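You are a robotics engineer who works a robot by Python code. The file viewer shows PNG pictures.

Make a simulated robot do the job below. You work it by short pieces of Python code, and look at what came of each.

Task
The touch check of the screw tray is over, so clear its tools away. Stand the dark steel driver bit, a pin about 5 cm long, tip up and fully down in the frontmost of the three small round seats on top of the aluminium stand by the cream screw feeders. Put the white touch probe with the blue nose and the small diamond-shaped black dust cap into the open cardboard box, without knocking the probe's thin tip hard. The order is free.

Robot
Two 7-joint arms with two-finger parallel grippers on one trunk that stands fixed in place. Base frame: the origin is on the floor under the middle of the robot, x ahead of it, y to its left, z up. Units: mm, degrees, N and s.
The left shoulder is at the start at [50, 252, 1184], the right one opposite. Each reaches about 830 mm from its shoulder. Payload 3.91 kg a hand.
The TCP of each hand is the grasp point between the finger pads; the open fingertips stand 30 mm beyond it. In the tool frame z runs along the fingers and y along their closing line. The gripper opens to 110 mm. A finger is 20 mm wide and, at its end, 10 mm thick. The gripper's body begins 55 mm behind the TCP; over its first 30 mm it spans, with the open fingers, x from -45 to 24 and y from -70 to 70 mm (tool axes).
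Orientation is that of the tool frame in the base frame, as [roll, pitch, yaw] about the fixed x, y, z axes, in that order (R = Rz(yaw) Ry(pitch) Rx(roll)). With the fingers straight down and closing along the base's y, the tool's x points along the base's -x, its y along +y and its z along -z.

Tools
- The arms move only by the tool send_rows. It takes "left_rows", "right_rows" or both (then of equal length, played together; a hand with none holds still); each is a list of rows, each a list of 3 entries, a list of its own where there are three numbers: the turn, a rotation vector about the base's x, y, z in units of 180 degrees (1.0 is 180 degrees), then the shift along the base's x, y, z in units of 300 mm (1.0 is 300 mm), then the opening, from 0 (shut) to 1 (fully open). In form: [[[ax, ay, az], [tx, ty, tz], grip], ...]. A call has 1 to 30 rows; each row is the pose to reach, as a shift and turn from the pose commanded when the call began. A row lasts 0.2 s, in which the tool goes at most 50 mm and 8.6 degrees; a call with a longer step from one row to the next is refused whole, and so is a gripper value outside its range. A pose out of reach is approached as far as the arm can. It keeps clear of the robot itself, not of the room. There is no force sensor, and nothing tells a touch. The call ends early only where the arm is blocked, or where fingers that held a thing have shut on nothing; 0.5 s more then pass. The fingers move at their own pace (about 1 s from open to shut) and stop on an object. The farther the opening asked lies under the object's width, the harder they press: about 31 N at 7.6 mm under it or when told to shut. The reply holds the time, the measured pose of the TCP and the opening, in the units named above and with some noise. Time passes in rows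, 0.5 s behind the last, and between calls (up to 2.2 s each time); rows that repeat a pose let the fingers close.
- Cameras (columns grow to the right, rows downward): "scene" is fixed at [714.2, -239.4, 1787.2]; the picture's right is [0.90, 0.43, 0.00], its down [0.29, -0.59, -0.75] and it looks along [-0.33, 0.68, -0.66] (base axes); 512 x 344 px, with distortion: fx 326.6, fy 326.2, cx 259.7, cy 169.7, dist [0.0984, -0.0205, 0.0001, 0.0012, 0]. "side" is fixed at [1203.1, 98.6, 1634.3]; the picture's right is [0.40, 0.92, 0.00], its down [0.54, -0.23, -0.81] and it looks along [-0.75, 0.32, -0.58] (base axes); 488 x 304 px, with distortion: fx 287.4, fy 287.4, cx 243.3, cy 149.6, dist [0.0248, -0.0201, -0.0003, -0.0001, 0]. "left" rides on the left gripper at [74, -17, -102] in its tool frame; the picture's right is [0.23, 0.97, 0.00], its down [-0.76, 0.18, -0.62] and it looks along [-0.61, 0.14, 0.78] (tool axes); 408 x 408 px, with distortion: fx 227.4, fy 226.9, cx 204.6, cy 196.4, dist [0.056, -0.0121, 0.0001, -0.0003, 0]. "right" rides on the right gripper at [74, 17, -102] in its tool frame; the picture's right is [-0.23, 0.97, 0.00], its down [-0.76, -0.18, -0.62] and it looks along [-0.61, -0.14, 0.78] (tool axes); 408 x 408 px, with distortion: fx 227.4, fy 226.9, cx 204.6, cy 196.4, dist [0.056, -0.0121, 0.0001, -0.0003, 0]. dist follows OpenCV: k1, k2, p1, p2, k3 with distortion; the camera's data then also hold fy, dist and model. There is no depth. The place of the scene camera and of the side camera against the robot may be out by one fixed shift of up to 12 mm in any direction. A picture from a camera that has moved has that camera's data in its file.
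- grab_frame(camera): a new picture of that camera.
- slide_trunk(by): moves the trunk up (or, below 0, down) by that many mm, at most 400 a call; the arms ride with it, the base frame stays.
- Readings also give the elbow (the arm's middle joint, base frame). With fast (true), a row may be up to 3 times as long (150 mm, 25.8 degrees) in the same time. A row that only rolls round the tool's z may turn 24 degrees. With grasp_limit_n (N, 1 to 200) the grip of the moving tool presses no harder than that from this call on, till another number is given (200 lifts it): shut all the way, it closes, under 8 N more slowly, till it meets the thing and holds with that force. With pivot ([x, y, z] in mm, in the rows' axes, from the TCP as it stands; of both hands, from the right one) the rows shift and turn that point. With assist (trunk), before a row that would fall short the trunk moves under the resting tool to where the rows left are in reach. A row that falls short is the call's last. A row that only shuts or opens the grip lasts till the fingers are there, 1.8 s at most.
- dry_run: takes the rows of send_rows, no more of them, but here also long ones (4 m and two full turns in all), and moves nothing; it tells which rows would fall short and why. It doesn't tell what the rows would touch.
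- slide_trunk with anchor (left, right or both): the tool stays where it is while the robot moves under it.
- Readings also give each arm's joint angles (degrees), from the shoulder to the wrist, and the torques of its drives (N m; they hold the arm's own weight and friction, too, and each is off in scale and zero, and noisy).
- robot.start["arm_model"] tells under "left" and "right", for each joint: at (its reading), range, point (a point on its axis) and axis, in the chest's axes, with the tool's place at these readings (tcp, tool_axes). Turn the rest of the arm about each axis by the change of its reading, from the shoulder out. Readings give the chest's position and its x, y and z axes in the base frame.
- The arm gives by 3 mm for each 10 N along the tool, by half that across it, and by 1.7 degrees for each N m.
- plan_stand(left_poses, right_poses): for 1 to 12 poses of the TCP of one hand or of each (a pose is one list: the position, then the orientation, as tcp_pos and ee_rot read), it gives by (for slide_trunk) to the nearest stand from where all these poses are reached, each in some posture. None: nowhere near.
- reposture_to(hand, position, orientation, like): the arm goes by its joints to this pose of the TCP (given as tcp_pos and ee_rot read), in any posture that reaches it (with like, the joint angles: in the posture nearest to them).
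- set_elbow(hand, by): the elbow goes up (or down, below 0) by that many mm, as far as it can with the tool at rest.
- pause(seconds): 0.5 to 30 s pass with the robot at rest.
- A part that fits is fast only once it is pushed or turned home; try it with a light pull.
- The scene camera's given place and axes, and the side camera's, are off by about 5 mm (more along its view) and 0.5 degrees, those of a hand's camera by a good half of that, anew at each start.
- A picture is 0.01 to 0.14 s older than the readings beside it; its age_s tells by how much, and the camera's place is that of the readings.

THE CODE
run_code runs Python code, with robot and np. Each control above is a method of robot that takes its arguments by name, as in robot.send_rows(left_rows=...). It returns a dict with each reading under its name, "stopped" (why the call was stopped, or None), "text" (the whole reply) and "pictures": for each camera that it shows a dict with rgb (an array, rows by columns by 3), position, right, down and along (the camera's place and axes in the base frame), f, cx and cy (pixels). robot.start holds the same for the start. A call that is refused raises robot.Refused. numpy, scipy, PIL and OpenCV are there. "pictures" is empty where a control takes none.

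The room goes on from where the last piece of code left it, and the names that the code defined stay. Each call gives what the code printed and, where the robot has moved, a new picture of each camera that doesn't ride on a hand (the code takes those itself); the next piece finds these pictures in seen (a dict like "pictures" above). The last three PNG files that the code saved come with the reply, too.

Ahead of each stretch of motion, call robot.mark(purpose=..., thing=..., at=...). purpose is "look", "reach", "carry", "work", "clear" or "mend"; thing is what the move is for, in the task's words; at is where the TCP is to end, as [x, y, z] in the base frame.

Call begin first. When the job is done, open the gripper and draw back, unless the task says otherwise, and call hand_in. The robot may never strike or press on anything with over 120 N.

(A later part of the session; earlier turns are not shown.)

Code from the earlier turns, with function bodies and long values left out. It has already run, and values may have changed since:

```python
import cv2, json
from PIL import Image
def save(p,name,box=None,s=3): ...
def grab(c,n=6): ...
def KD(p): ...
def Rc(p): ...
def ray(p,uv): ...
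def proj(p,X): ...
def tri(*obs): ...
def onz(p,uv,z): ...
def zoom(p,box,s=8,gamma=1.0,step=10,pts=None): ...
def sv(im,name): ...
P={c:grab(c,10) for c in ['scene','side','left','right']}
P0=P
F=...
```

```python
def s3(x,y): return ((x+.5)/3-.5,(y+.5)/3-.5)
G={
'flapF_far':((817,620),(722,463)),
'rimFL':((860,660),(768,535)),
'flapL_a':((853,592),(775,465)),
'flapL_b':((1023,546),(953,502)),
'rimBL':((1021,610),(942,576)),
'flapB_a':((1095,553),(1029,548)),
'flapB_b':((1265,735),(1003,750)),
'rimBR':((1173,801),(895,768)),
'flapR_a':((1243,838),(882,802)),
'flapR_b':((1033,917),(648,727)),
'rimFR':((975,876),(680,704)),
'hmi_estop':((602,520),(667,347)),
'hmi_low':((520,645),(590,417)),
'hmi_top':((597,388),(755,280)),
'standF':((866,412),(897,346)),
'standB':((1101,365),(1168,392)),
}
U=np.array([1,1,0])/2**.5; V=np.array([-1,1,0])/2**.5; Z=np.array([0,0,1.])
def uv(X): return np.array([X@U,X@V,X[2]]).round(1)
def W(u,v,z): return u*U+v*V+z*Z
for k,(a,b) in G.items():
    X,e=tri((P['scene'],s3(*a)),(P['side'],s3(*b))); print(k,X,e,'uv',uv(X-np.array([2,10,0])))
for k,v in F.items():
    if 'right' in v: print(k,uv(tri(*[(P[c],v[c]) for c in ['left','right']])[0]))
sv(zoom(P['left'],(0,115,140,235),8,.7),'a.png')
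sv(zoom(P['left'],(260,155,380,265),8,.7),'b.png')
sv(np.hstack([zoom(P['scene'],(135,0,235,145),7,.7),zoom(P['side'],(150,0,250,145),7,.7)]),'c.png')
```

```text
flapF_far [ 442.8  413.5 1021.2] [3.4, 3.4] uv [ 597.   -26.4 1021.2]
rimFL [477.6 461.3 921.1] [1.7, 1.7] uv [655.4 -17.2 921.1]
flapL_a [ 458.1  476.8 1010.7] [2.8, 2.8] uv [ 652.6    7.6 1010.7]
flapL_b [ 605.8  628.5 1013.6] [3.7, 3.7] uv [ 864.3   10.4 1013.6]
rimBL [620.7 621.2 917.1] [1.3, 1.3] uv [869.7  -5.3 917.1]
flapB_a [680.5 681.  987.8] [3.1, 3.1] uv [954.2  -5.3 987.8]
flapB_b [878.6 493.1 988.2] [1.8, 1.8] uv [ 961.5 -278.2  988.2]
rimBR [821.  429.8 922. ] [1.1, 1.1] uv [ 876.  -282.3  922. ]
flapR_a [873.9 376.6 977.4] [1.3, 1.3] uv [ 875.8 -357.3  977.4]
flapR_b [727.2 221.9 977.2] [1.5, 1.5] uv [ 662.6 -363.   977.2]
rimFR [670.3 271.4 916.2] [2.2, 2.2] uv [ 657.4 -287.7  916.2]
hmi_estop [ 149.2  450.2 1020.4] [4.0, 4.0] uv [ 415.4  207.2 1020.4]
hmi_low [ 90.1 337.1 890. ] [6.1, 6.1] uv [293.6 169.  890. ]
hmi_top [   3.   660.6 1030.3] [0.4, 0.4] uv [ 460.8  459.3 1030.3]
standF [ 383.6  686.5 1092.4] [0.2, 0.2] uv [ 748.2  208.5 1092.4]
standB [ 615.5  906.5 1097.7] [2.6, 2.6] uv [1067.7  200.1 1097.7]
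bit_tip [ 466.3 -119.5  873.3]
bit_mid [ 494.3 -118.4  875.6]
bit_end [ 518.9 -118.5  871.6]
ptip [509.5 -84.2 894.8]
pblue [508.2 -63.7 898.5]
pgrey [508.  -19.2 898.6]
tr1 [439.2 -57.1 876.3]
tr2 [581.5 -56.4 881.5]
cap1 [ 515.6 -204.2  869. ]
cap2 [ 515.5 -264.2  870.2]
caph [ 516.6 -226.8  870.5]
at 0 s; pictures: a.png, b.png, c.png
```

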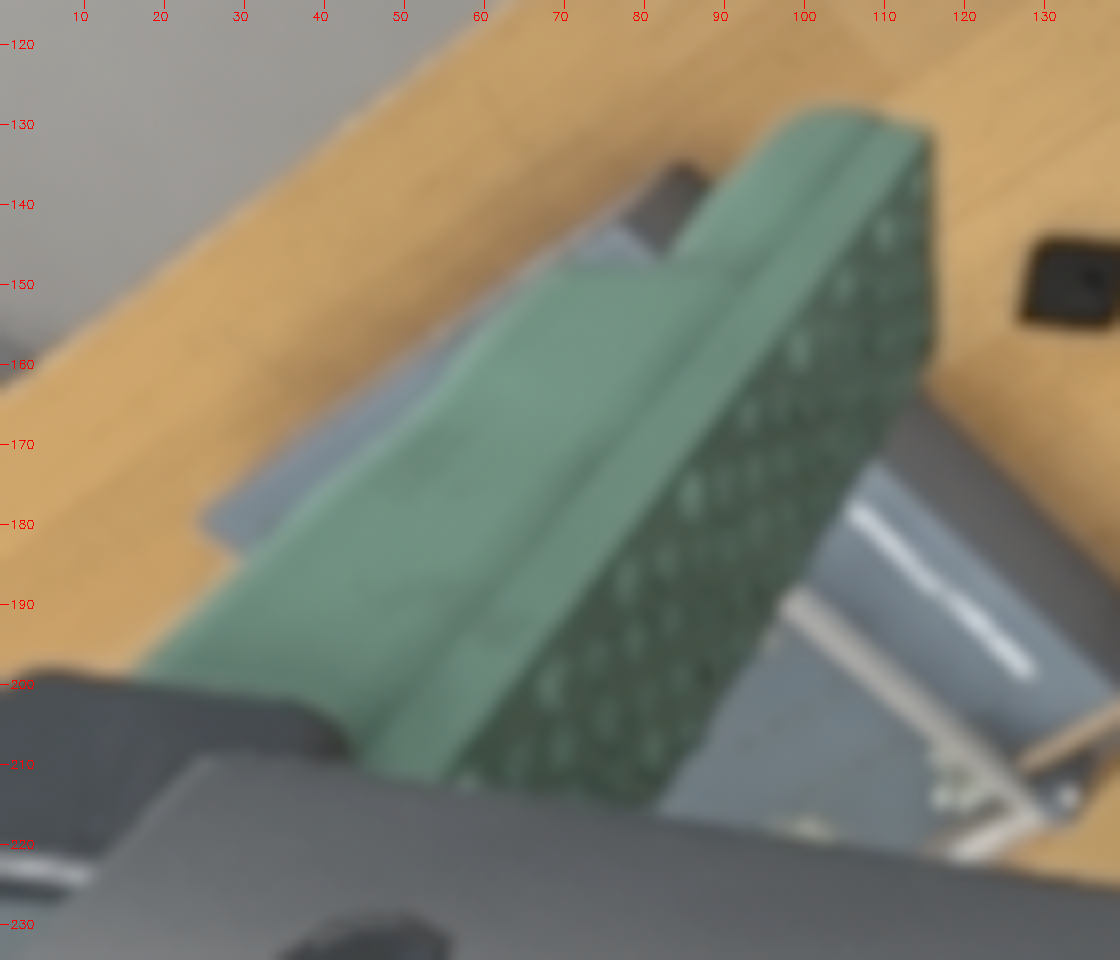

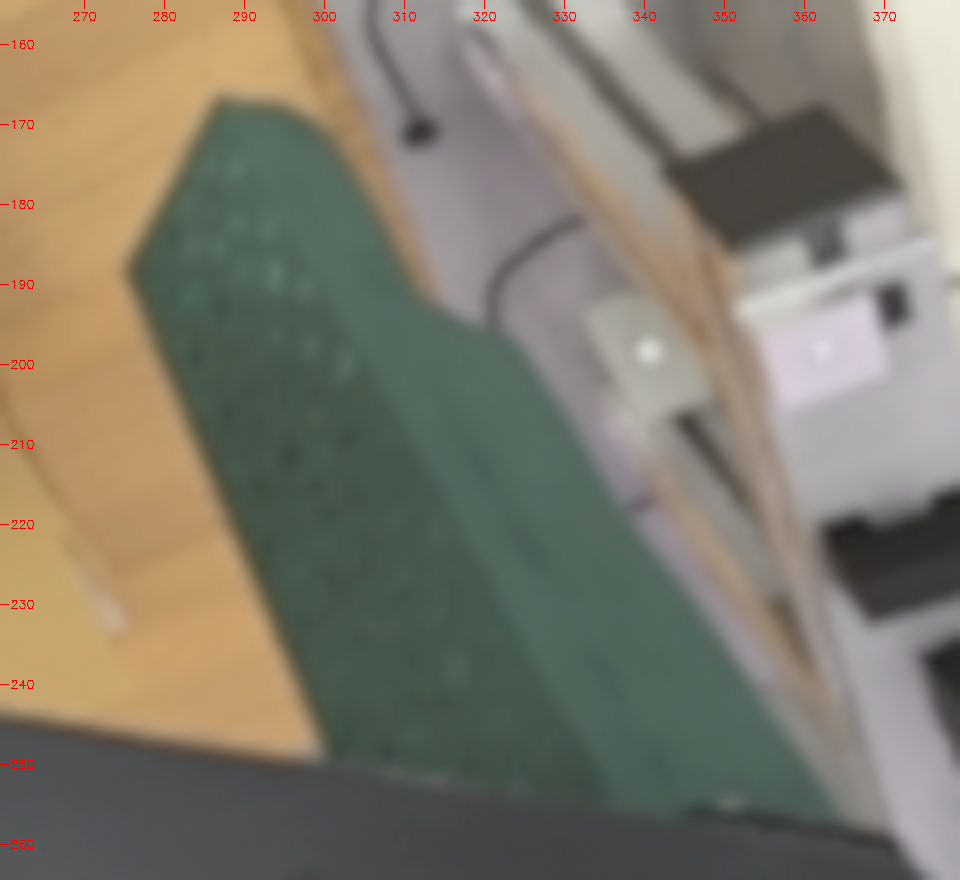

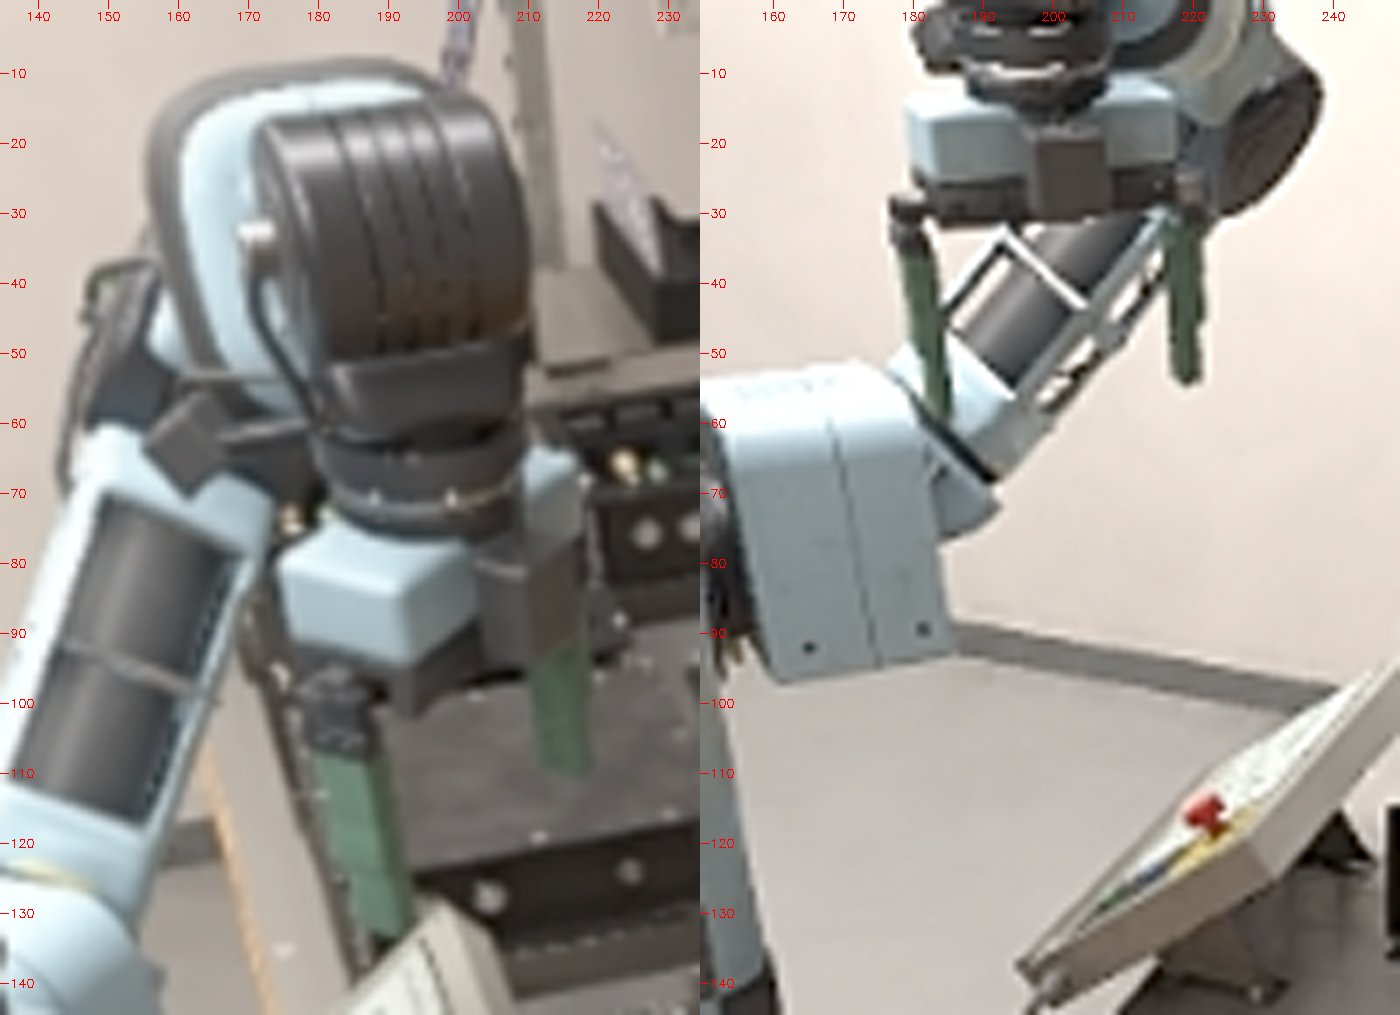

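```python
from scipy.spatial.transform import Rotation as Rot, Slerp
from scipy.optimize import least_squares
def state(n=10,h='left'):
    rs=[robot.grab_frame(camera=h) for i in range(n)]
    pos=np.mean([r[h+'_tcp_pos'] for r in rs],0)
    R=Rot.from_euler('xyz',[r[h+'_ee_rot'] for r in rs],degrees=True).mean().as_matrix()
    ps=[r['pictures'][h] for r in rs]
    q=dict(ps[0]); q['f32']=np.mean([p['rgb'].astype(np.float32) for p in ps],0); q['rgb']=np.clip(q['f32']+.5,0,255).astype(np.uint8)
    for k in ['position','right','down','along']: q[k]=np.mean([p[k] for p in ps],0)
    q['tcp']=pos;q['R']=R;q['w']=np.mean([r[h+'_width'] for r in rs]);q['q']=np.mean([r[h+'_joint angles'] for r in rs],0)
    q['tau']=np.mean([r[h+'_joint torques'] for r in rs],0);q['sd']=np.std([r[h+'_tcp_pos'] for r in rs],0)
    q['chest']=np.mean([r['chest position'] for r in rs],0);q['cax']=np.mean([r['chest axes'] for r in rs],0)
    return q
r=robot.grab_frame(camera='left'); print(r.keys()); print(r['text'])
S0=state(20); print(S0['tcp'],S0['sd'],S0['R'],S0['w'])
ct=S0['R'].T@(S0['position']-S0['tcp']); cR=S0['R'].T@Rc(S0); print(ct,cR.T)
for px,y in [((116.2,130.5),-55),((116.6,159),-55),((286.6,166.4),55),((275.3,188.5),55)]:
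    o,d=ray(S0,px); o=S0['R'].T@(o-S0['tcp']); d=S0['R'].T@d
    print((o+d*(y-o[1])/d[1]).round(1),(o+d*(30-o[2])/d[2]).round(1))
import inspect
for m in ['send_rows','dry_run','plan_stand','reposture_to','slide_trunk','set_elbow','mark']:
    try: print(m,inspect.signature(getattr(robot,m)))
    except Exception as e: print(m,e)
```

```text
dict_keys(['stopped', 'text', 'taken', 'pictures'])
taken
Traceback (most recent call last):
  File "code6", line 16, in <module>
    S0=state(20); print(S0['tcp'],S0['sd'],S0['R'],S0['w'])
  File "code6", line 6, in state
    pos=np.mean([r[h+'_tcp_pos'] for r in rs],0)
                 ~^^^^^^^^^^^^^^
KeyError: 'left_tcp_pos'
at 0 s; pictures: none, as the robot has not moved
```

```python
ps=[robot.grab_frame(camera='left')['pictures']['left'] for i in range(8)]
for p in ps: print(p['position'],p['along'],p['right'])
print(robot.start['pictures'].keys())
R0=Rot.from_euler('xyz',robot.start['left_ee_rot'],degrees=True).as_matrix(); t0=np.array(robot.start['left_tcp_pos'])
S0=P0['left']
ct=R0.T@(S0['position']-t0); cR=R0.T@Rc(S0); print(ct,cR.T)
for px,y in [((116.2,130.5),-55),((116.6,159),-55),((286.6,166.4),55),((275.3,188.5),55)]:
    o,d=ray(S0,px); o=R0.T@(o-t0); d=R0.T@d
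    print((o+d*(y-o[1])/d[1]).round(1),(o+d*(30-o[2])/d[2]).round(1))
import inspect
for m in ['send_rows','dry_run','plan_stand','reposture_to','slide_trunk','set_elbow','mark']:
    try: print(m,inspect.signature(getattr(robot,m)))
    except Exception as e: print(m,e)
r=robot.dry_run(left_rows=[[[0,0,0],[0.1,0,-0.3],1]]); print(r)
```

```text
[ 191.6  325.4 1458.5] [ 0.609   0.1411 -0.7806] [-0.2295  0.9733 -0.0031]
[ 191.6  325.4 1458.5] [ 0.609   0.1411 -0.7806] [-0.2295  0.9733 -0.0031]
[ 191.6  325.4 1458.5] [ 0.609   0.1411 -0.7806] [-0.2295  0.9733 -0.0031]
[ 191.6  325.4 1458.5] [ 0.609   0.1411 -0.7806] [-0.2295  0.9733 -0.0031]
[ 191.6  325.4 1458.5] [ 0.609   0.1411 -0.7806] [-0.2295  0.9733 -0.0031]
[ 191.6  325.4 1458.5] [ 0.609   0.1411 -0.7806] [-0.2295  0.9733 -0.0031]
[ 191.6  325.4 1458.5] [ 0.609   0.1411 -0.7806] [-0.2295  0.9733 -0.0031]
[ 191.6  325.4 1458.5] [ 0.609   0.1411 -0.7806] [-0.2295  0.9733 -0.0031]
dict_keys(['scene', 'right', 'left', 'side'])
[  72.57202161  -15.65048681 -101.82678401] [[ 2.27795863e-01  9.73708726e-01  6.01173647e-04]
 [-7.61770712e-01  1.78598167e-01 -6.22742384e-01]
 [-6.06477062e-01  1.41400182e-01  7.82426714e-01]]
[  6.6 -55.   31.5] [  7.4 -54.6  30. ]
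[-13.3 -55.   31.5] [-12.4 -54.6  30. ]
[ 8.2 55.  29.1] [ 7.8 55.5 30. ]
[-9.9 55.  28.4] [-11.   55.9  30. ]
send_rows (**given)
dry_run (**given)
plan_stand (**given)
reposture_to (**given)
slide_trunk (**given)
set_elbow (**given)
mark (**given)
{'stopped': None, 'text': 'every row is in reach', 'every row is in reach': '', 'pictures': {}}
at 0 s; pictures: scene, side
```

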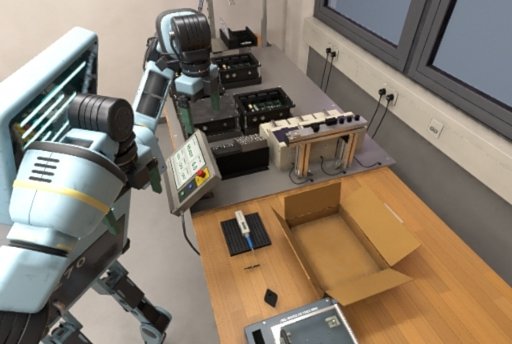

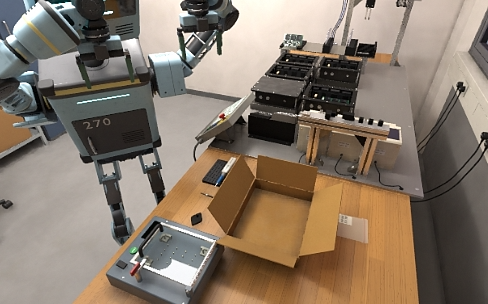

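```python
AM=robot.start['arm_model']['left']
q0=np.array(AM['at']); lim=np.array(AM['range'])
CH=np.array(robot.start['chest position']); CA=np.array(robot.start['chest axes']).T
def fk(q,CH_=None,CA_=None):
    ch=CH if CH_ is None else CH_; ca=CA if CA_ is None else CA_
    R=np.eye(3);t=np.zeros(3);pts=[];axs=[]
    for i in range(7):
        a=np.array(AM['axis'][i]);a/=np.linalg.norm(a);p=np.array(AM['point'][i])
        pts.append(ch+ca@(R@p+t));axs.append(ca@R@a)
        Ri=Rot.from_rotvec(a*np.radians(q[i]-q0[i])).as_matrix()
        t=R@(p-Ri@p)+t;R=R@Ri
    return ch+ca@(R@np.array(AM['tcp'])+t), ca@R@np.array(AM['tool_axes']).T, np.array(pts), np.array(axs)
def ikstep(q,p,R,it=30):
    q=q.copy()
    for k in range(it):
        t,Rt,pts,axs=fk(q)
        e=np.r_[(p-t)/300,Rot.from_matrix(R@Rt.T).as_rotvec()]
        if np.linalg.norm(e)<1e-4: break
        J=np.array([np.r_[np.cross(axs[i],t-pts[i])/300,axs[i]] for i in range(7)]).T
        dq=J.T@np.linalg.solve(J@J.T+1e-3*np.eye(6),e)
        q=np.clip(q+np.degrees(dq),lim[:,0],lim[:,1])
    return q,np.linalg.norm(e)*300
Rd=np.diag([-1.,1,-1])
def Rz(a): return Rot.from_euler('z',a,degrees=True).as_matrix()
def Rdown(yaw): return Rz(yaw)@Rd
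def Rpick(t,hd=45):
    h=np.array([np.cos(np.radians(hd)),np.sin(np.radians(hd)),0]);t=np.radians(t)
    x=np.cos(t)*h+np.sin(t)*Z; z=np.sin(t)*h-np.cos(t)*Z
    return np.array([x,np.cross(z,x),z]).T
def Rins(t,hd=45):
    h=np.array([np.cos(np.radians(hd)),np.sin(np.radians(hd)),0]);t=np.radians(t)
    x=-np.sin(t)*h-np.cos(t)*Z; z=np.cos(t)*h-np.sin(t)*Z
    return np.array([x,np.cross(z,x),z]).T
def simulate(wps,q,p,R,n=15):
    for p1,R1 in wps:
        sl=Slerp([0,1],Rot.from_matrix([R,R1]))
        for s in np.linspace(0,1,n+1)[1:]:
            q,e=ikstep(q,p+(p1-p)*s,sl(s).as_matrix())
        pts=fk(q)[2]
        print(uv(p1),q.round(0),'err',round(e,1),'elb',uv(pts[3]),'wr',uv(pts[5]))
        p,R=p1,R1
    return q
print(fk(q0)[:2])
roll=lambda R,a: R@Rz(a)
wps=[(W(508,38,1030),Rdown(-45)),(W(508,38,912),Rdown(-45)),(W(508,38,1100),Rdown(-45)),(W(760,-120,1100),Rdown(-45)),(W(760,-120,905),Rdown(-45)),(W(740,-130,1100),Rdown(-45)),
(W(515,-234,1100),Rdown(-79)),(W(515,-234,900),Rdown(-79)),(W(515,-234,1100),Rdown(-79)),(W(715,-200,1100),Rdown(-110)),(W(715,-200,905),Rdown(-120)),(W(715,-200,1100),Rdown(-120)),(W(480,-119,1100),Rpick(20)),(W(470,-119,900),Rpick(40)),(W(500,-50,1150),Rpick(45)),(W(700,100,1200),roll(Rpick(45),-90)),(W(940,225,1150),Rins(40))]
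simulate(wps,q0,t0,Rd)
def pose6(p,R): return list(map(float,np.r_[p,Rot.from_matrix(R).as_euler('xyz',degrees=True)]))
print(robot.plan_stand(left_poses=[pose6(*wps[i]) for i in [1,3,4,7,10,13,16]]))
```

```text
(array([ 265.01206,  341.88613, 1356.43113]), array([[-0.99999498, -0.00141875,  0.00174594],
       [-0.00140854,  0.99999965, -0.00114446],
       [-0.00174546, -0.00120925, -0.99999538]]))
[ 508.   38. 1030.] [  -1.   96.   28.  132.  -83.   90. -172.] err 42.4 elb [ 477.6  345.2 1218. ] wr [ 508.   38. 1220.]
[508.  38. 912.] [ -11.  114.    4.  131.  -94.   54. -172.] err 17.3 elb [ 498.4  287.8 1283. ] wr [ 508.   38. 1102.]
[ 508.   38. 1100.] [ -16.   96.   57.  129.  -74.  101. -172.] err 39.0 elb [ 482.1  338.3 1223.4] wr [ 508.   38. 1290.]
[ 760. -120. 1100.] [ -58.  139.   91.   45.  -90.  101. -172.] err 253.8 elb [ 540.8   90.3 1232.4] wr [ 759.5 -119.7 1289.9]
[ 760. -120.  905.] [ -66.  138.   80.   46.  -80.   79. -172.] err 274.2 elb [ 544.7   93.8 1190.2] wr [ 769.7 -116.4 1167.6]
[ 740. -130. 1100.] [ -59.  138.   93.   52.  -90.  101. -172.] err 224.7 elb [ 542.6   99.9 1229.4] wr [ 739.6 -129.8 1289.9]
[ 515. -234. 1100.] [ -66.  144.  106.   91.  -88.  107. -172.] err 166.5 elb [ 537.7   61.2 1204.5] wr [ 514.4 -232.3 1297. ]
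[ 515. -234.  900.] [ -66.  144.   71.   91.  -89.   72. -172.] err 166.3 elb [ 538.    59.7 1186.5] wr [ 516.  -234.3 1095.2]
[ 515. -234. 1100.] [ -66.  144.  106.   91.  -88.  107. -172.] err 166.5 elb [ 537.7   61.2 1204.5] wr [ 514.4 -232.3 1297. ]
[ 715. -200. 1100.] [ -59.  147.   93.   45.  -90.  101. -172.] err 555.9 elb [ 530.8   46.7 1232.2] wr [ 721.3 -189.3 1289.4]
[ 715. -200.  905.] [ -66.  147.   93.   36.  -85.   91. -172.] err 715.5 elb [ 533.3   44.2 1197.9] wr [ 759.7 -164.8 1217.5]
[ 715. -200. 1100.] [ -66.  -23. -147.    2. -164. -115.  172.] err 1487.6 elb [-101.1  252.2 1197.6] wr [-382.2  376.7 1169.7]
[ 480. -119. 1100.] [ -66.  -23. -147.    2. -164. -115.  172.] err 1217.5 elb [-101.1  252.2 1197.6] wr [-382.2  376.7 1169.7]
[ 470. -119.  900.] [ -66.  -23. -147.    2. -164. -115.  172.] err 1200.2 elb [-101.1  252.2 1197.6] wr [-382.2  376.7 1169.7]
[ 500.  -50. 1150.] [ -66.  -23. -147.    2. -164. -115.  172.] err 1133.8 elb [-101.1  252.2 1197.6] wr [-382.2  376.7 1169.7]
[ 700.  100. 1200.] [ -66.  -23. -147.    2. -164. -115.  172.] err 1413.9 elb [-101.1  252.2 1197.6] wr [-382.2  376.7 1169.7]
[ 940.  225. 1150.] [ -66.  -23. -147.    2. -164. -115.  172.] err 1478.8 elb [-101.1  252.2 1197.6] wr [-382.2  376.7 1169.7]
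{'stopped': None, 'text': 'by: None', 'by': None, 'pictures': {}}
at 0 s; pictures: scene, side
```

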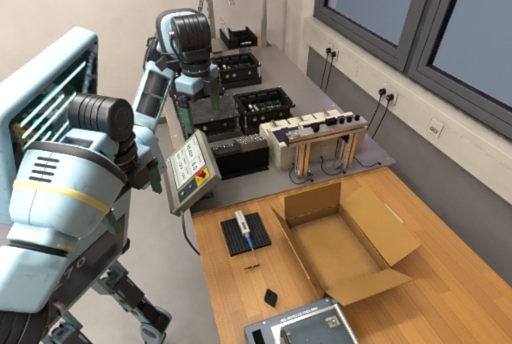

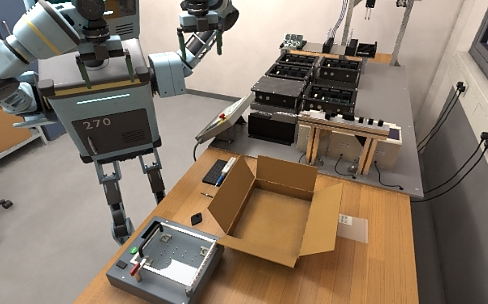

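```python
def ik_sw(p,R,sw,qi,CH_=None,CA_=None):
    # sw: elbow swivel, 0 = level to the left, + up
    sh=fk(q0,CH_,CA_)[2][1]; wr=p-190*R[:,2]; a=wr-sh; d=np.linalg.norm(a); a/=d
    l=np.cross(Z,a);l/=np.linalg.norm(l);up=np.cross(a,l)
    n=-np.sin(np.radians(sw))*l+np.cos(np.radians(sw))*up; m=np.cos(np.radians(sw))*l+np.sin(np.radians(sw))*up
    s=(d*d+334**2-308.6**2)/(2*d); el=sh+a*s+m*np.sqrt(max(334**2-s*s,25))
    def f(q):
        t,Rt,pts,_=fk(q,CH_,CA_)
        return np.r_[p-t,300*Rot.from_matrix(R@Rt.T).as_rotvec(),.1*(pts[3]-el)]
    best=None
    for j7 in [qi[6],-120,0,120]:
        x=np.array(qi,float);x[6]=j7
        r=least_squares(f,np.clip(x,lim[:,0]+1,lim[:,1]-1),bounds=(lim[:,0],lim[:,1]),max_nfev=40)
        if best is None or r.cost<best.cost-.01: best=r
        if best.cost<.1: break
    return best.x,np.sqrt(2*best.cost),d
wps=[(W(508,38,1030),Rdown(135)),(W(508,38,912),Rdown(135)),(W(508,38,1075),Rdown(135)),(W(740,-120,1075),Rdown(135)),(W(740,-120,905),Rdown(135)),(W(740,-130,1075),Rdown(135)),
(W(515,-234,1075),Rdown(169)),(W(515,-234,900),Rdown(169)),(W(515,-234,1075),Rdown(169)),(W(700,-190,1075),Rdown(200)),(W(700,-190,905),Rdown(210)),(W(700,-190,1075),Rdown(210)),(W(480,-119,1075),Rpick(20)),(W(470,-119,900),Rpick(40)),(W(500,-50,1150),Rpick(45))]
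q=simulate(wps,q0,t0,Rd)
for sg in (1,-1):
    simulate([(W(700,100,1200),roll(Rpick(45),90*sg)),(W(940,225,1150),Rins(40))],q,*wps[-1])
for nm,(p,R) in dict(pick=(W(470,-119,900),Rpick(40)),pick2=(W(470,-119,900),roll(Rpick(40),180)),ins=(W(940,225,1150),Rins(40)),ins2=(W(940,225,1150),roll(Rins(40),180))).items():
    for sw in (-60,-30,0,30,60,85):
        q_,e,d=ik_sw(p,R,sw,[60,60,0,70,-60,50,0]); print(nm,sw,q_.round(),round(e,1),round(d),uv(fk(q_)[2][3]))
```

```text
[ 508.   38. 1030.] [ 13. 136.  -9. 132. -62.  49. -14.] err 0.0 elb [ 425.6  264.6 1412.6] wr [ 508.   38. 1220.]
[508.  38. 912.] [-12. 137.  -8. 131. -84.  29.   4.] err 0.0 elb [ 488.7  193.1 1368.1] wr [ 508.   38. 1102.]
[ 508.   38. 1075.] [ 20. 137.  -8. 131. -55.  56. -18.] err 0.0 elb [ 402.8  281.5 1422.7] wr [ 508.   38. 1265.]
[ 740. -120. 1075.] [-35. 147.  26.  56. -41.  75. -44.] err 1.8 elb [ 513.8   83.2 1320.1] wr [ 740.8 -118.5 1264.6]
[ 740. -120.  905.] [-53. 147.  28.  56. -42.  59. -44.] err 0.3 elb [ 534.5   62.1 1236. ] wr [ 740.1 -119.8 1094.9]
[ 740. -130. 1075.] [-37. 147.  31.  54. -44.  77. -43.] err 0.7 elb [ 516.5   78.  1311.4] wr [ 740.3 -129.4 1264.9]
[ 515. -234. 1075.] [-38. 147.  59.  92. -64.  77.  38.] err 3.7 elb [ 510.9   71.6 1320.9] wr [ 517.6 -231.9 1265.2]
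[ 515. -234.  900.] [-60. 147.  61.  91. -82.  65.  44.] err 1.4 elb [ 533.5   48.5 1214.6] wr [ 516.  -233.3 1090. ]
[ 515. -234. 1075.] [-44. 145.  68.  92. -70.  82.  41.] err 0.0 elb [ 521.8   73.1 1295.1] wr [ 515. -234. 1265.]
[ 700. -190. 1075.] [-49. 145.  64.  56. -69.  87.  37.] err 0.0 elb [ 528.8   66.7 1268.1] wr [ 700. -190. 1265.]
[ 700. -190.  905.] [-64. 146.  61.  55. -71.  70.  47.] err 0.0 elb [ 536.4   54.  1189.5] wr [ 700. -190. 1095.]
[ 700. -190. 1075.] [-49. 145.  63.  56. -68.  87.  46.] err 0.0 elb [ 528.3   66.4 1269.4] wr [ 700. -190. 1265.]
[ 480. -119. 1075.] [-28. 133.  57. 128. -88.  83. 119.] err 0.0 elb [ 513.9  162.9 1330.9] wr [ 415.1 -119.  1253.5]
[ 470. -119.  900.] [ -57.  147.   48.  130. -130.   91.  150.] err 0.2 elb [ 533.9   52.8 1222.2] wr [ 348.  -119.  1045.6]
[ 500.  -50. 1150.] [ -18.  125.   59.  142. -101.  102.  121.] err 0.0 elb [ 500.8  222.5 1336.4] wr [ 365.7  -50.  1284.4]
[ 700.  100. 1200.] [  -2.   90.   52.  117. -120.   98.  -28.] err 0.0 elb [ 468.   359.3 1198.3] wr [ 565.7  100.  1334.3]
[ 940.  225. 1150.] [ -21.  104.   41.   56. -102.   48. -151.] err 0.0 elb [ 498.4  307.8 1243.8] wr [ 794.5  225.1 1272.1]
[ 700.  100. 1200.] [ -10.   90.   60.  117. -120.   98.  152.] err 0.0 elb [ 467.9  359.3 1198.4] wr [ 565.7  100.1 1334.4]
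[ 940.  225. 1150.] [ -66.  101.  111.   57. -121.   60.  172.] err 164.0 elb [ 505.5  305.5 1199.3] wr [ 787.5  228.5 1298.2]
pick -60 [  29.   10.  -25.  130.  -28. -115. -125.] 8.1 325 [298.3 125.9 861.5]
pick -30 [  78.   45.  -82.  130. -153.  115.  120.] 8.3 325 [ 518.4  140.4 1046.3]
pick 0 [  95.   44. -101.  130. -143.  109.  131.] 0.0 325 [ 537.6  117.3 1104.2]
pick 30 [ 124.   32. -134.  130. -129.   89.  152.] 0.0 325 [ 531.6   47.8 1229.2]
pick 60 [ 135.   20. -147.  130. -124.   76.  161.] 6.1 325 [ 497.4   -1.6 1288.1]
pick 85 [ 135.   19. -147.  130. -123.   76.  161.] 17.7 325 [ 495.4   -4.7 1289.3]
pick2 -60 [  29.   10.  -25.  130.  -28. -115.   55.] 8.1 325 [298.3 126.  861.5]
pick2 -30 [  78.   45.  -82.  130.   27. -115.  120.] 8.3 325 [ 518.3  140.4 1046. ]
pick2 0 [  95.   44. -101.  130. -143.  109.  -49.] 0.0 325 [ 537.6  117.3 1104.2]
pick2 30 [ 124.   32. -134.  130.   51.  -89.  152.] 0.0 325 [ 531.5   47.7 1229.2]
pick2 60 [ 135.   20. -147.  130. -124.   76.  -19.] 6.1 325 [ 497.4   -1.6 1288. ]
pick2 85 [ 135.   19. -147.  130. -123.   76.  -19.] 17.7 325 [ 495.4   -4.7 1289.3]
ins -60 [-66. 101. 106.  56.  61. -59.  24.] 9.3 593 [ 506.6  303.6 1196.6]
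ins -30 [-66. 101. 106.  56.  61. -59.  24.] 3.0 593 [ 506.1  304.5 1196.5]
ins 0 [-30. 102.  56.  56.  73. -51.  28.] 0.0 593 [ 500.3  308.7 1230.4]
ins 30 [ -7. 114.   7.  56.  98. -37.  29.] 0.0 593 [ 493.6  290.9 1291.9]
ins 60 [ -9. 127. -18.  56. 136. -24.  16.] 0.0 593 [ 493.3  244.9 1336.9]
ins 85 [-17. 138. -34.  56.   7.  20. 165.] 0.0 593 [ 498.2  193.8 1352.9]
ins2 -60 [  78.   63.    0.   56. -151.   74.    8.] 0.0 593 [ 524.9  249.4 1123.9]
ins2 -30 [  90.   75.  -38.   56. -129.   64.   20.] 0.0 593 [ 511.8  293.5 1168.9]
ins2 0 [ -30.  102.   56.   56. -107.   51.   28.] 0.0 593 [ 500.4  308.7 1230.4]
ins2 30 [ -7. 114.   7.  56. -82.  37.  29.] 0.0 593 [ 493.6  290.9 1291.8]
ins2 60 [ -9. 127. -17.  56. -44.  24.  16.] 0.0 593 [ 493.4  244.9 1336.8]
ins2 85 [-17. 138. -34.  56.   7.  20. -15.] 0.0 593 [ 498.2  193.8 1352.9]
at 0 s; pictures: none, as the robot has not moved
```

```python
CMD=[t0.copy(),Rd.copy(),1.0]
def row(p,R,g,base=None):
    b=CMD if base is None else base
    return [(Rot.from_matrix(R@b[1].T).as_rotvec()/np.pi).tolist(),((np.array(p)-b[0])/300).tolist(),float(g)]
def dry(wps): return robot.dry_run(left_rows=[row(w[0],w[1],CMD[2]) for w in wps])['text']
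full=wps+[(W(700,100,1200),roll(Rpick(45),90)),(W(940,225,1150),Rins(40))]
print(dry(full))
```

```text
left hand would fall short: row 10, 11, 12, 13, 14, 15, 16 (row 10: joint 1, 7 at its end (1 is at the shoulder); short by 78.0 mm and 133.0 degrees; another posture of the arm reaches the last pose; with assist the robot looks for a place from which the rows are in reach)
at 0 s; pictures: scene, side
```

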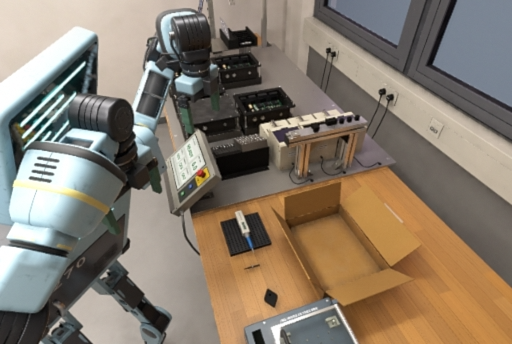

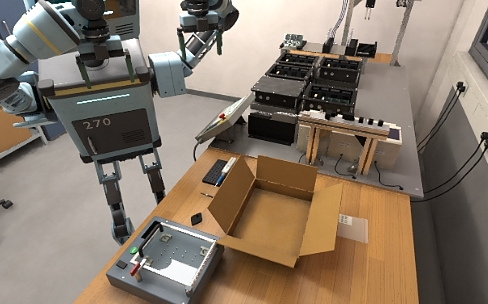

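```python
def rows_of(seq):
    out=[];prev=np.zeros(3)
    for p,R,g in seq:
        r=row(p,R,g); a=np.array(r[0]); n=np.linalg.norm(a)
        if n>1e-6:
            b=a-2*a/n
            if np.linalg.norm(b-prev)<np.linalg.norm(a-prev): a=b
        r[0]=a.tolist();prev=a;out.append(r)
    return out
def dry(wps):
    try: return robot.dry_run(left_rows=rows_of([(w[0],w[1],CMD[2]) for w in wps]))['text']
    except robot.Refused as e: return 'REF '+str(e)
print(dry(full))
print(dry(full[:14]))
print(dry(full[:9]))
```

```text
every row is in reach
every row is in reach
every row is in reach
at 0 s; pictures: scene, side
```

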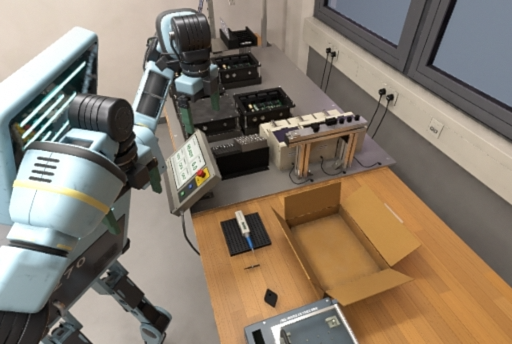

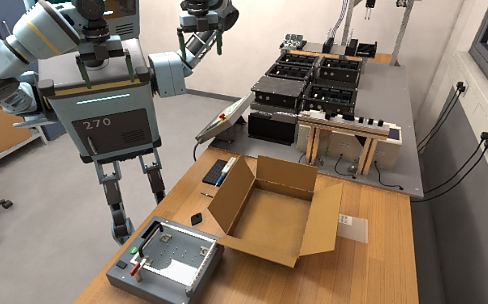

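```python
from scipy.ndimage import gaussian_filter1d
LOG=[]
def plan(wps,vmax=40,wmax=8.0,blend=25,ease=2,vend=None):
    # wps: list of (p,R,g); returns list of poses, smooth corners and eased ends
    P_=[CMD[0]]+[np.array(w[0],float) for w in wps]; R_=[CMD[1]]+[w[1] for w in wps]; G_=[CMD[2]]+[w[2] for w in wps]
    L=[0]
    for i in range(len(wps)):
        a=np.degrees(Rot.from_matrix(R_[i+1]@R_[i].T).magnitude())
        L.append(L[-1]+max(np.linalg.norm(P_[i+1]-P_[i]),a*vmax/wmax,1e-3))
    L=np.array(L);N=2000;s=np.linspace(0,L[-1],N)
    pp=np.array([np.interp(s,L,np.array(P_)[:,k]) for k in range(3)]).T
    qq=Slerp(L,Rot.from_matrix(R_))(np.clip(s,0,L[-1])).as_quat()
    for i in range(1,N):
        if qq[i]@qq[i-1]<0: qq[i]*=-1
    X=np.c_[pp,qq,np.interp(s,L,G_)]
    if len(wps)>1 and blend>0:
        E=np.r_[2*X[0]-X[:0:-1],X,2*X[-1]-X[-2::-1]]
        X=gaussian_filter1d(E,blend/(s[1]-s[0]),axis=0)[N-1:2*N-1]
    rr=Rot.from_quat(X[:,3:7])
    c=np.maximum(np.linalg.norm(np.diff(X[:,:3],axis=0),axis=1)/vmax,np.degrees((rr[1:]*rr[:-1].inv()).magnitude())/wmax)+1e-9
    c=np.r_[0,np.cumsum(c)]
    n=1
    while True:
        k=np.arange(n); w=np.minimum(1,np.minimum((k+1)/(ease+1),(n-k)/(ease+1)))
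        if w.sum()>=c[-1]: break
        n+=1
    tt=np.cumsum(w)/w.sum()*c[-1]
    Y=np.array([np.interp(tt,c,X[:,k]) for k in range(8)]).T
    out=[(y[:3],Rot.from_quat(y[3:7]).as_matrix(),float(np.clip(y[7],0,1))) for y in Y]
    out[-1]=(P_[-1],R_[-1],G_[-1])
    return out
def report(r):
    p=np.array(r['left_tcp_pos']);R=Rot.from_euler('xyz',r['left_ee_rot'],degrees=True).as_matrix()
    LOG.append(dict(r=r,cmd=[CMD[0].copy(),CMD[1].copy(),CMD[2]],p=p,R=R))
    print('t',r['time'],'stopped',r['stopped'],'| tcp uv',uv(p),'err',(p-CMD[0]).round(1),'rot err',np.degrees(Rot.from_matrix(R@CMD[1].T).as_rotvec()).round(2),'w',r['left_width'])
    print('  q',r['left_joint angles'],'tau',r['left_joint torques'],'elbow uv',uv(np.array(r['left_elbow'])),'chest',r['chest position'])
def send(seq,**kw):
    assert len(seq)<=30,len(seq)
    rows=rows_of(seq)
    d=robot.dry_run(left_rows=rows)['text']
    assert d.startswith('every'),d
    r=robot.send_rows(left_rows=rows,**kw)
    CMD[:]=[np.array(seq[-1][0],float),seq[-1][1],seq[-1][2]]
    print(len(seq),'rows');report(r)
    if r['stopped']: print(r['text']); raise RuntimeError('stopped')
    return r
def go(wps,kw={},**k): return send(plan(wps,**k),**kw)
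def mark(purpose,thing,p): robot.mark(purpose=purpose,thing=thing,at=[round(float(x),1) for x in p])
H={}
def snap(name,n=8):
    p=grab('left',n); p['tcp']=LOG[-1]['p'];p['R']=LOG[-1]['R'];p['cmd']=LOG[-1]['cmd'];p['w']=LOG[-1]['r']['left_width'];H[name]=p
    print(' cam in tool(read)',(p['R'].T@(p['position']-p['tcp'])).round(1),' in cmd',(CMD[1].T@(p['position']-CMD[0])).round(1), 'rot',np.degrees(Rot.from_matrix(CMD[1].T@Rc(p)@cR.T).as_rotvec()).round(2))
    return p
T=W(508,38,1030)
mark('reach','touch probe',T)
r=go([(T,Rdown(135),0.55)],wmax=8.4,ease=1)
print(r['text']);print(r['pictures'].keys())
p=snap('h1'); sv(zoom(p,(0,0,408,270),3,step=20),'a.png')
```

```text
18 rows
t 4.1 stopped None | tcp uv [ 509.1   39.5 1028. ] err [-0.2  1.8 -2. ] rot err [0.28 0.14 0.1 ] w 61.5
  q [13.8, 132.1, -7.4, 132.3, -64.9, 52.1, -11.2] tau [9.96, 10.67, 3.7, -1.75, -0.04, 0.0, -0.06] elbow uv [ 433.6  276.2 1397.9] chest [32.4, 0.2, 1192.0]
time: 4.1
left_tcp_pos: [332.1, 387.9, 1028.0]
left_ee_rot: [-179.9, 0.3, -44.9]
left_width: 61.5
left_joint angles: [13.8, 132.1, -7.4, 132.3, -64.9, 52.1, -11.2]
left_joint torques: [9.96, 10.67, 3.7, -1.75, -0.04, 0.0, -0.06]
left_elbow: [111.3, 501.9, 1397.9]
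right_tcp_pos: [295.4, 47.2, 1318.8]
right_ee_rot: [180.0, 0.0, -179.9]
right_width: 109.9
right_joint angles: [142.0, -0.3, -62.1, 87.3, -57.6, 115.1, -77.4]
right_joint torques: [13.12, 5.07, 5.4, -1.82, 0.12, 0.02, 0.02]
right_elbow: [330.0, -223.4, 1364.7]
left joints allow a turn about the tool's z of: [170.0, -190.0]
trunk travel left (down, up): [-443.0, 71.0]
chest position: [32.4, 0.2, 1192.0]
chest axes: [[0.9293, 0.0, -0.3693], [0.0, 1.0, -0.0001], [0.3693, 0.0001, 0.9293]]
dict_keys([])
 cam in tool(read) [  74.   -16.5 -102.7]  in cmd [  73.   -17.6 -100.3] rot [ 0.09 -0.31 -0.09]
at 4 s; pictures: scene, side, a.png
```

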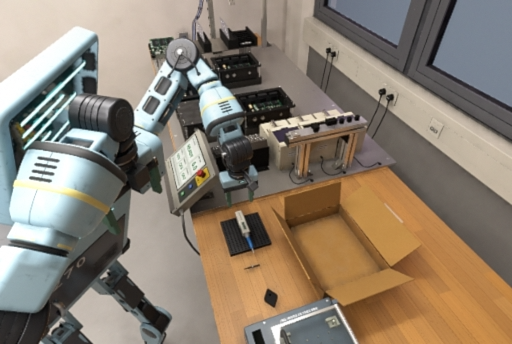

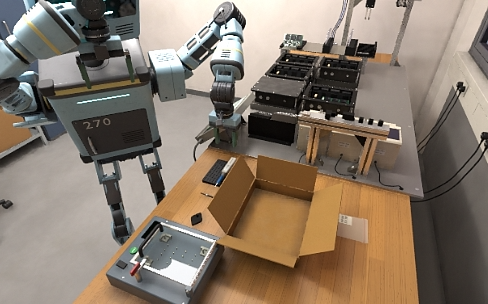

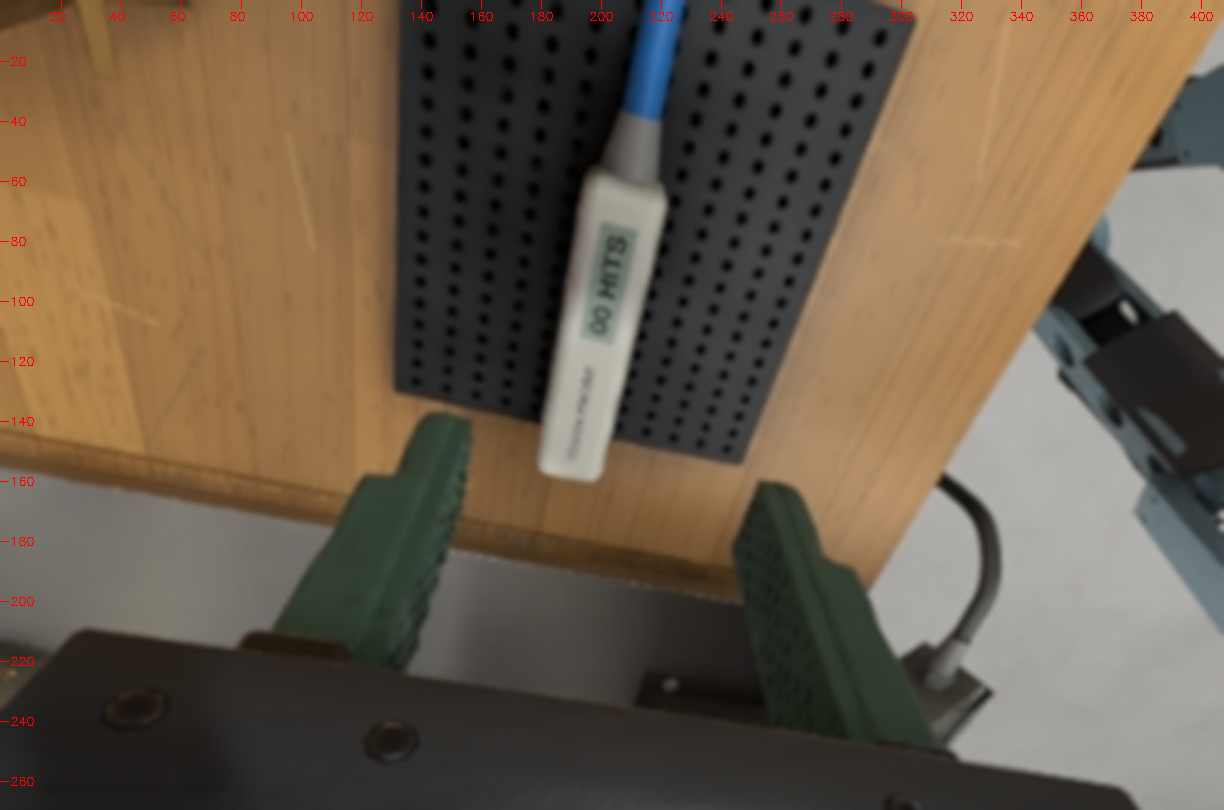

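```python
pr=grab('right',1); print(pr['position'],pr['along'],pr['right'],P0['right']['position'],P0['right']['along'],P0['right']['right'])
p=H['h1']
sv(zoom(p,(120,0,310,175),6,.8),'a.png')
sv(zoom(p,(110,125,290,215),7,.7),'b.png')
F1={c:grab(c,8) for c in ['scene','side']}
print(fk(LOG[-1]['r']['left_joint angles'])[0],LOG[-1]['p'])
```

```text
[ 220.9   62.6 1422.5] [ 0.6066 -0.1402 -0.7825] [2.261e-01 9.742e-01 7.000e-04] [ 220.8   62.5 1422.6] [ 0.6066 -0.1401 -0.7825] [2.261e-01 9.742e-01 9.000e-04]
[ 332.88568352  387.12099233 1029.00812617] [ 332.1  387.9 1028. ]
at 4 s; pictures: a.png, b.png
```

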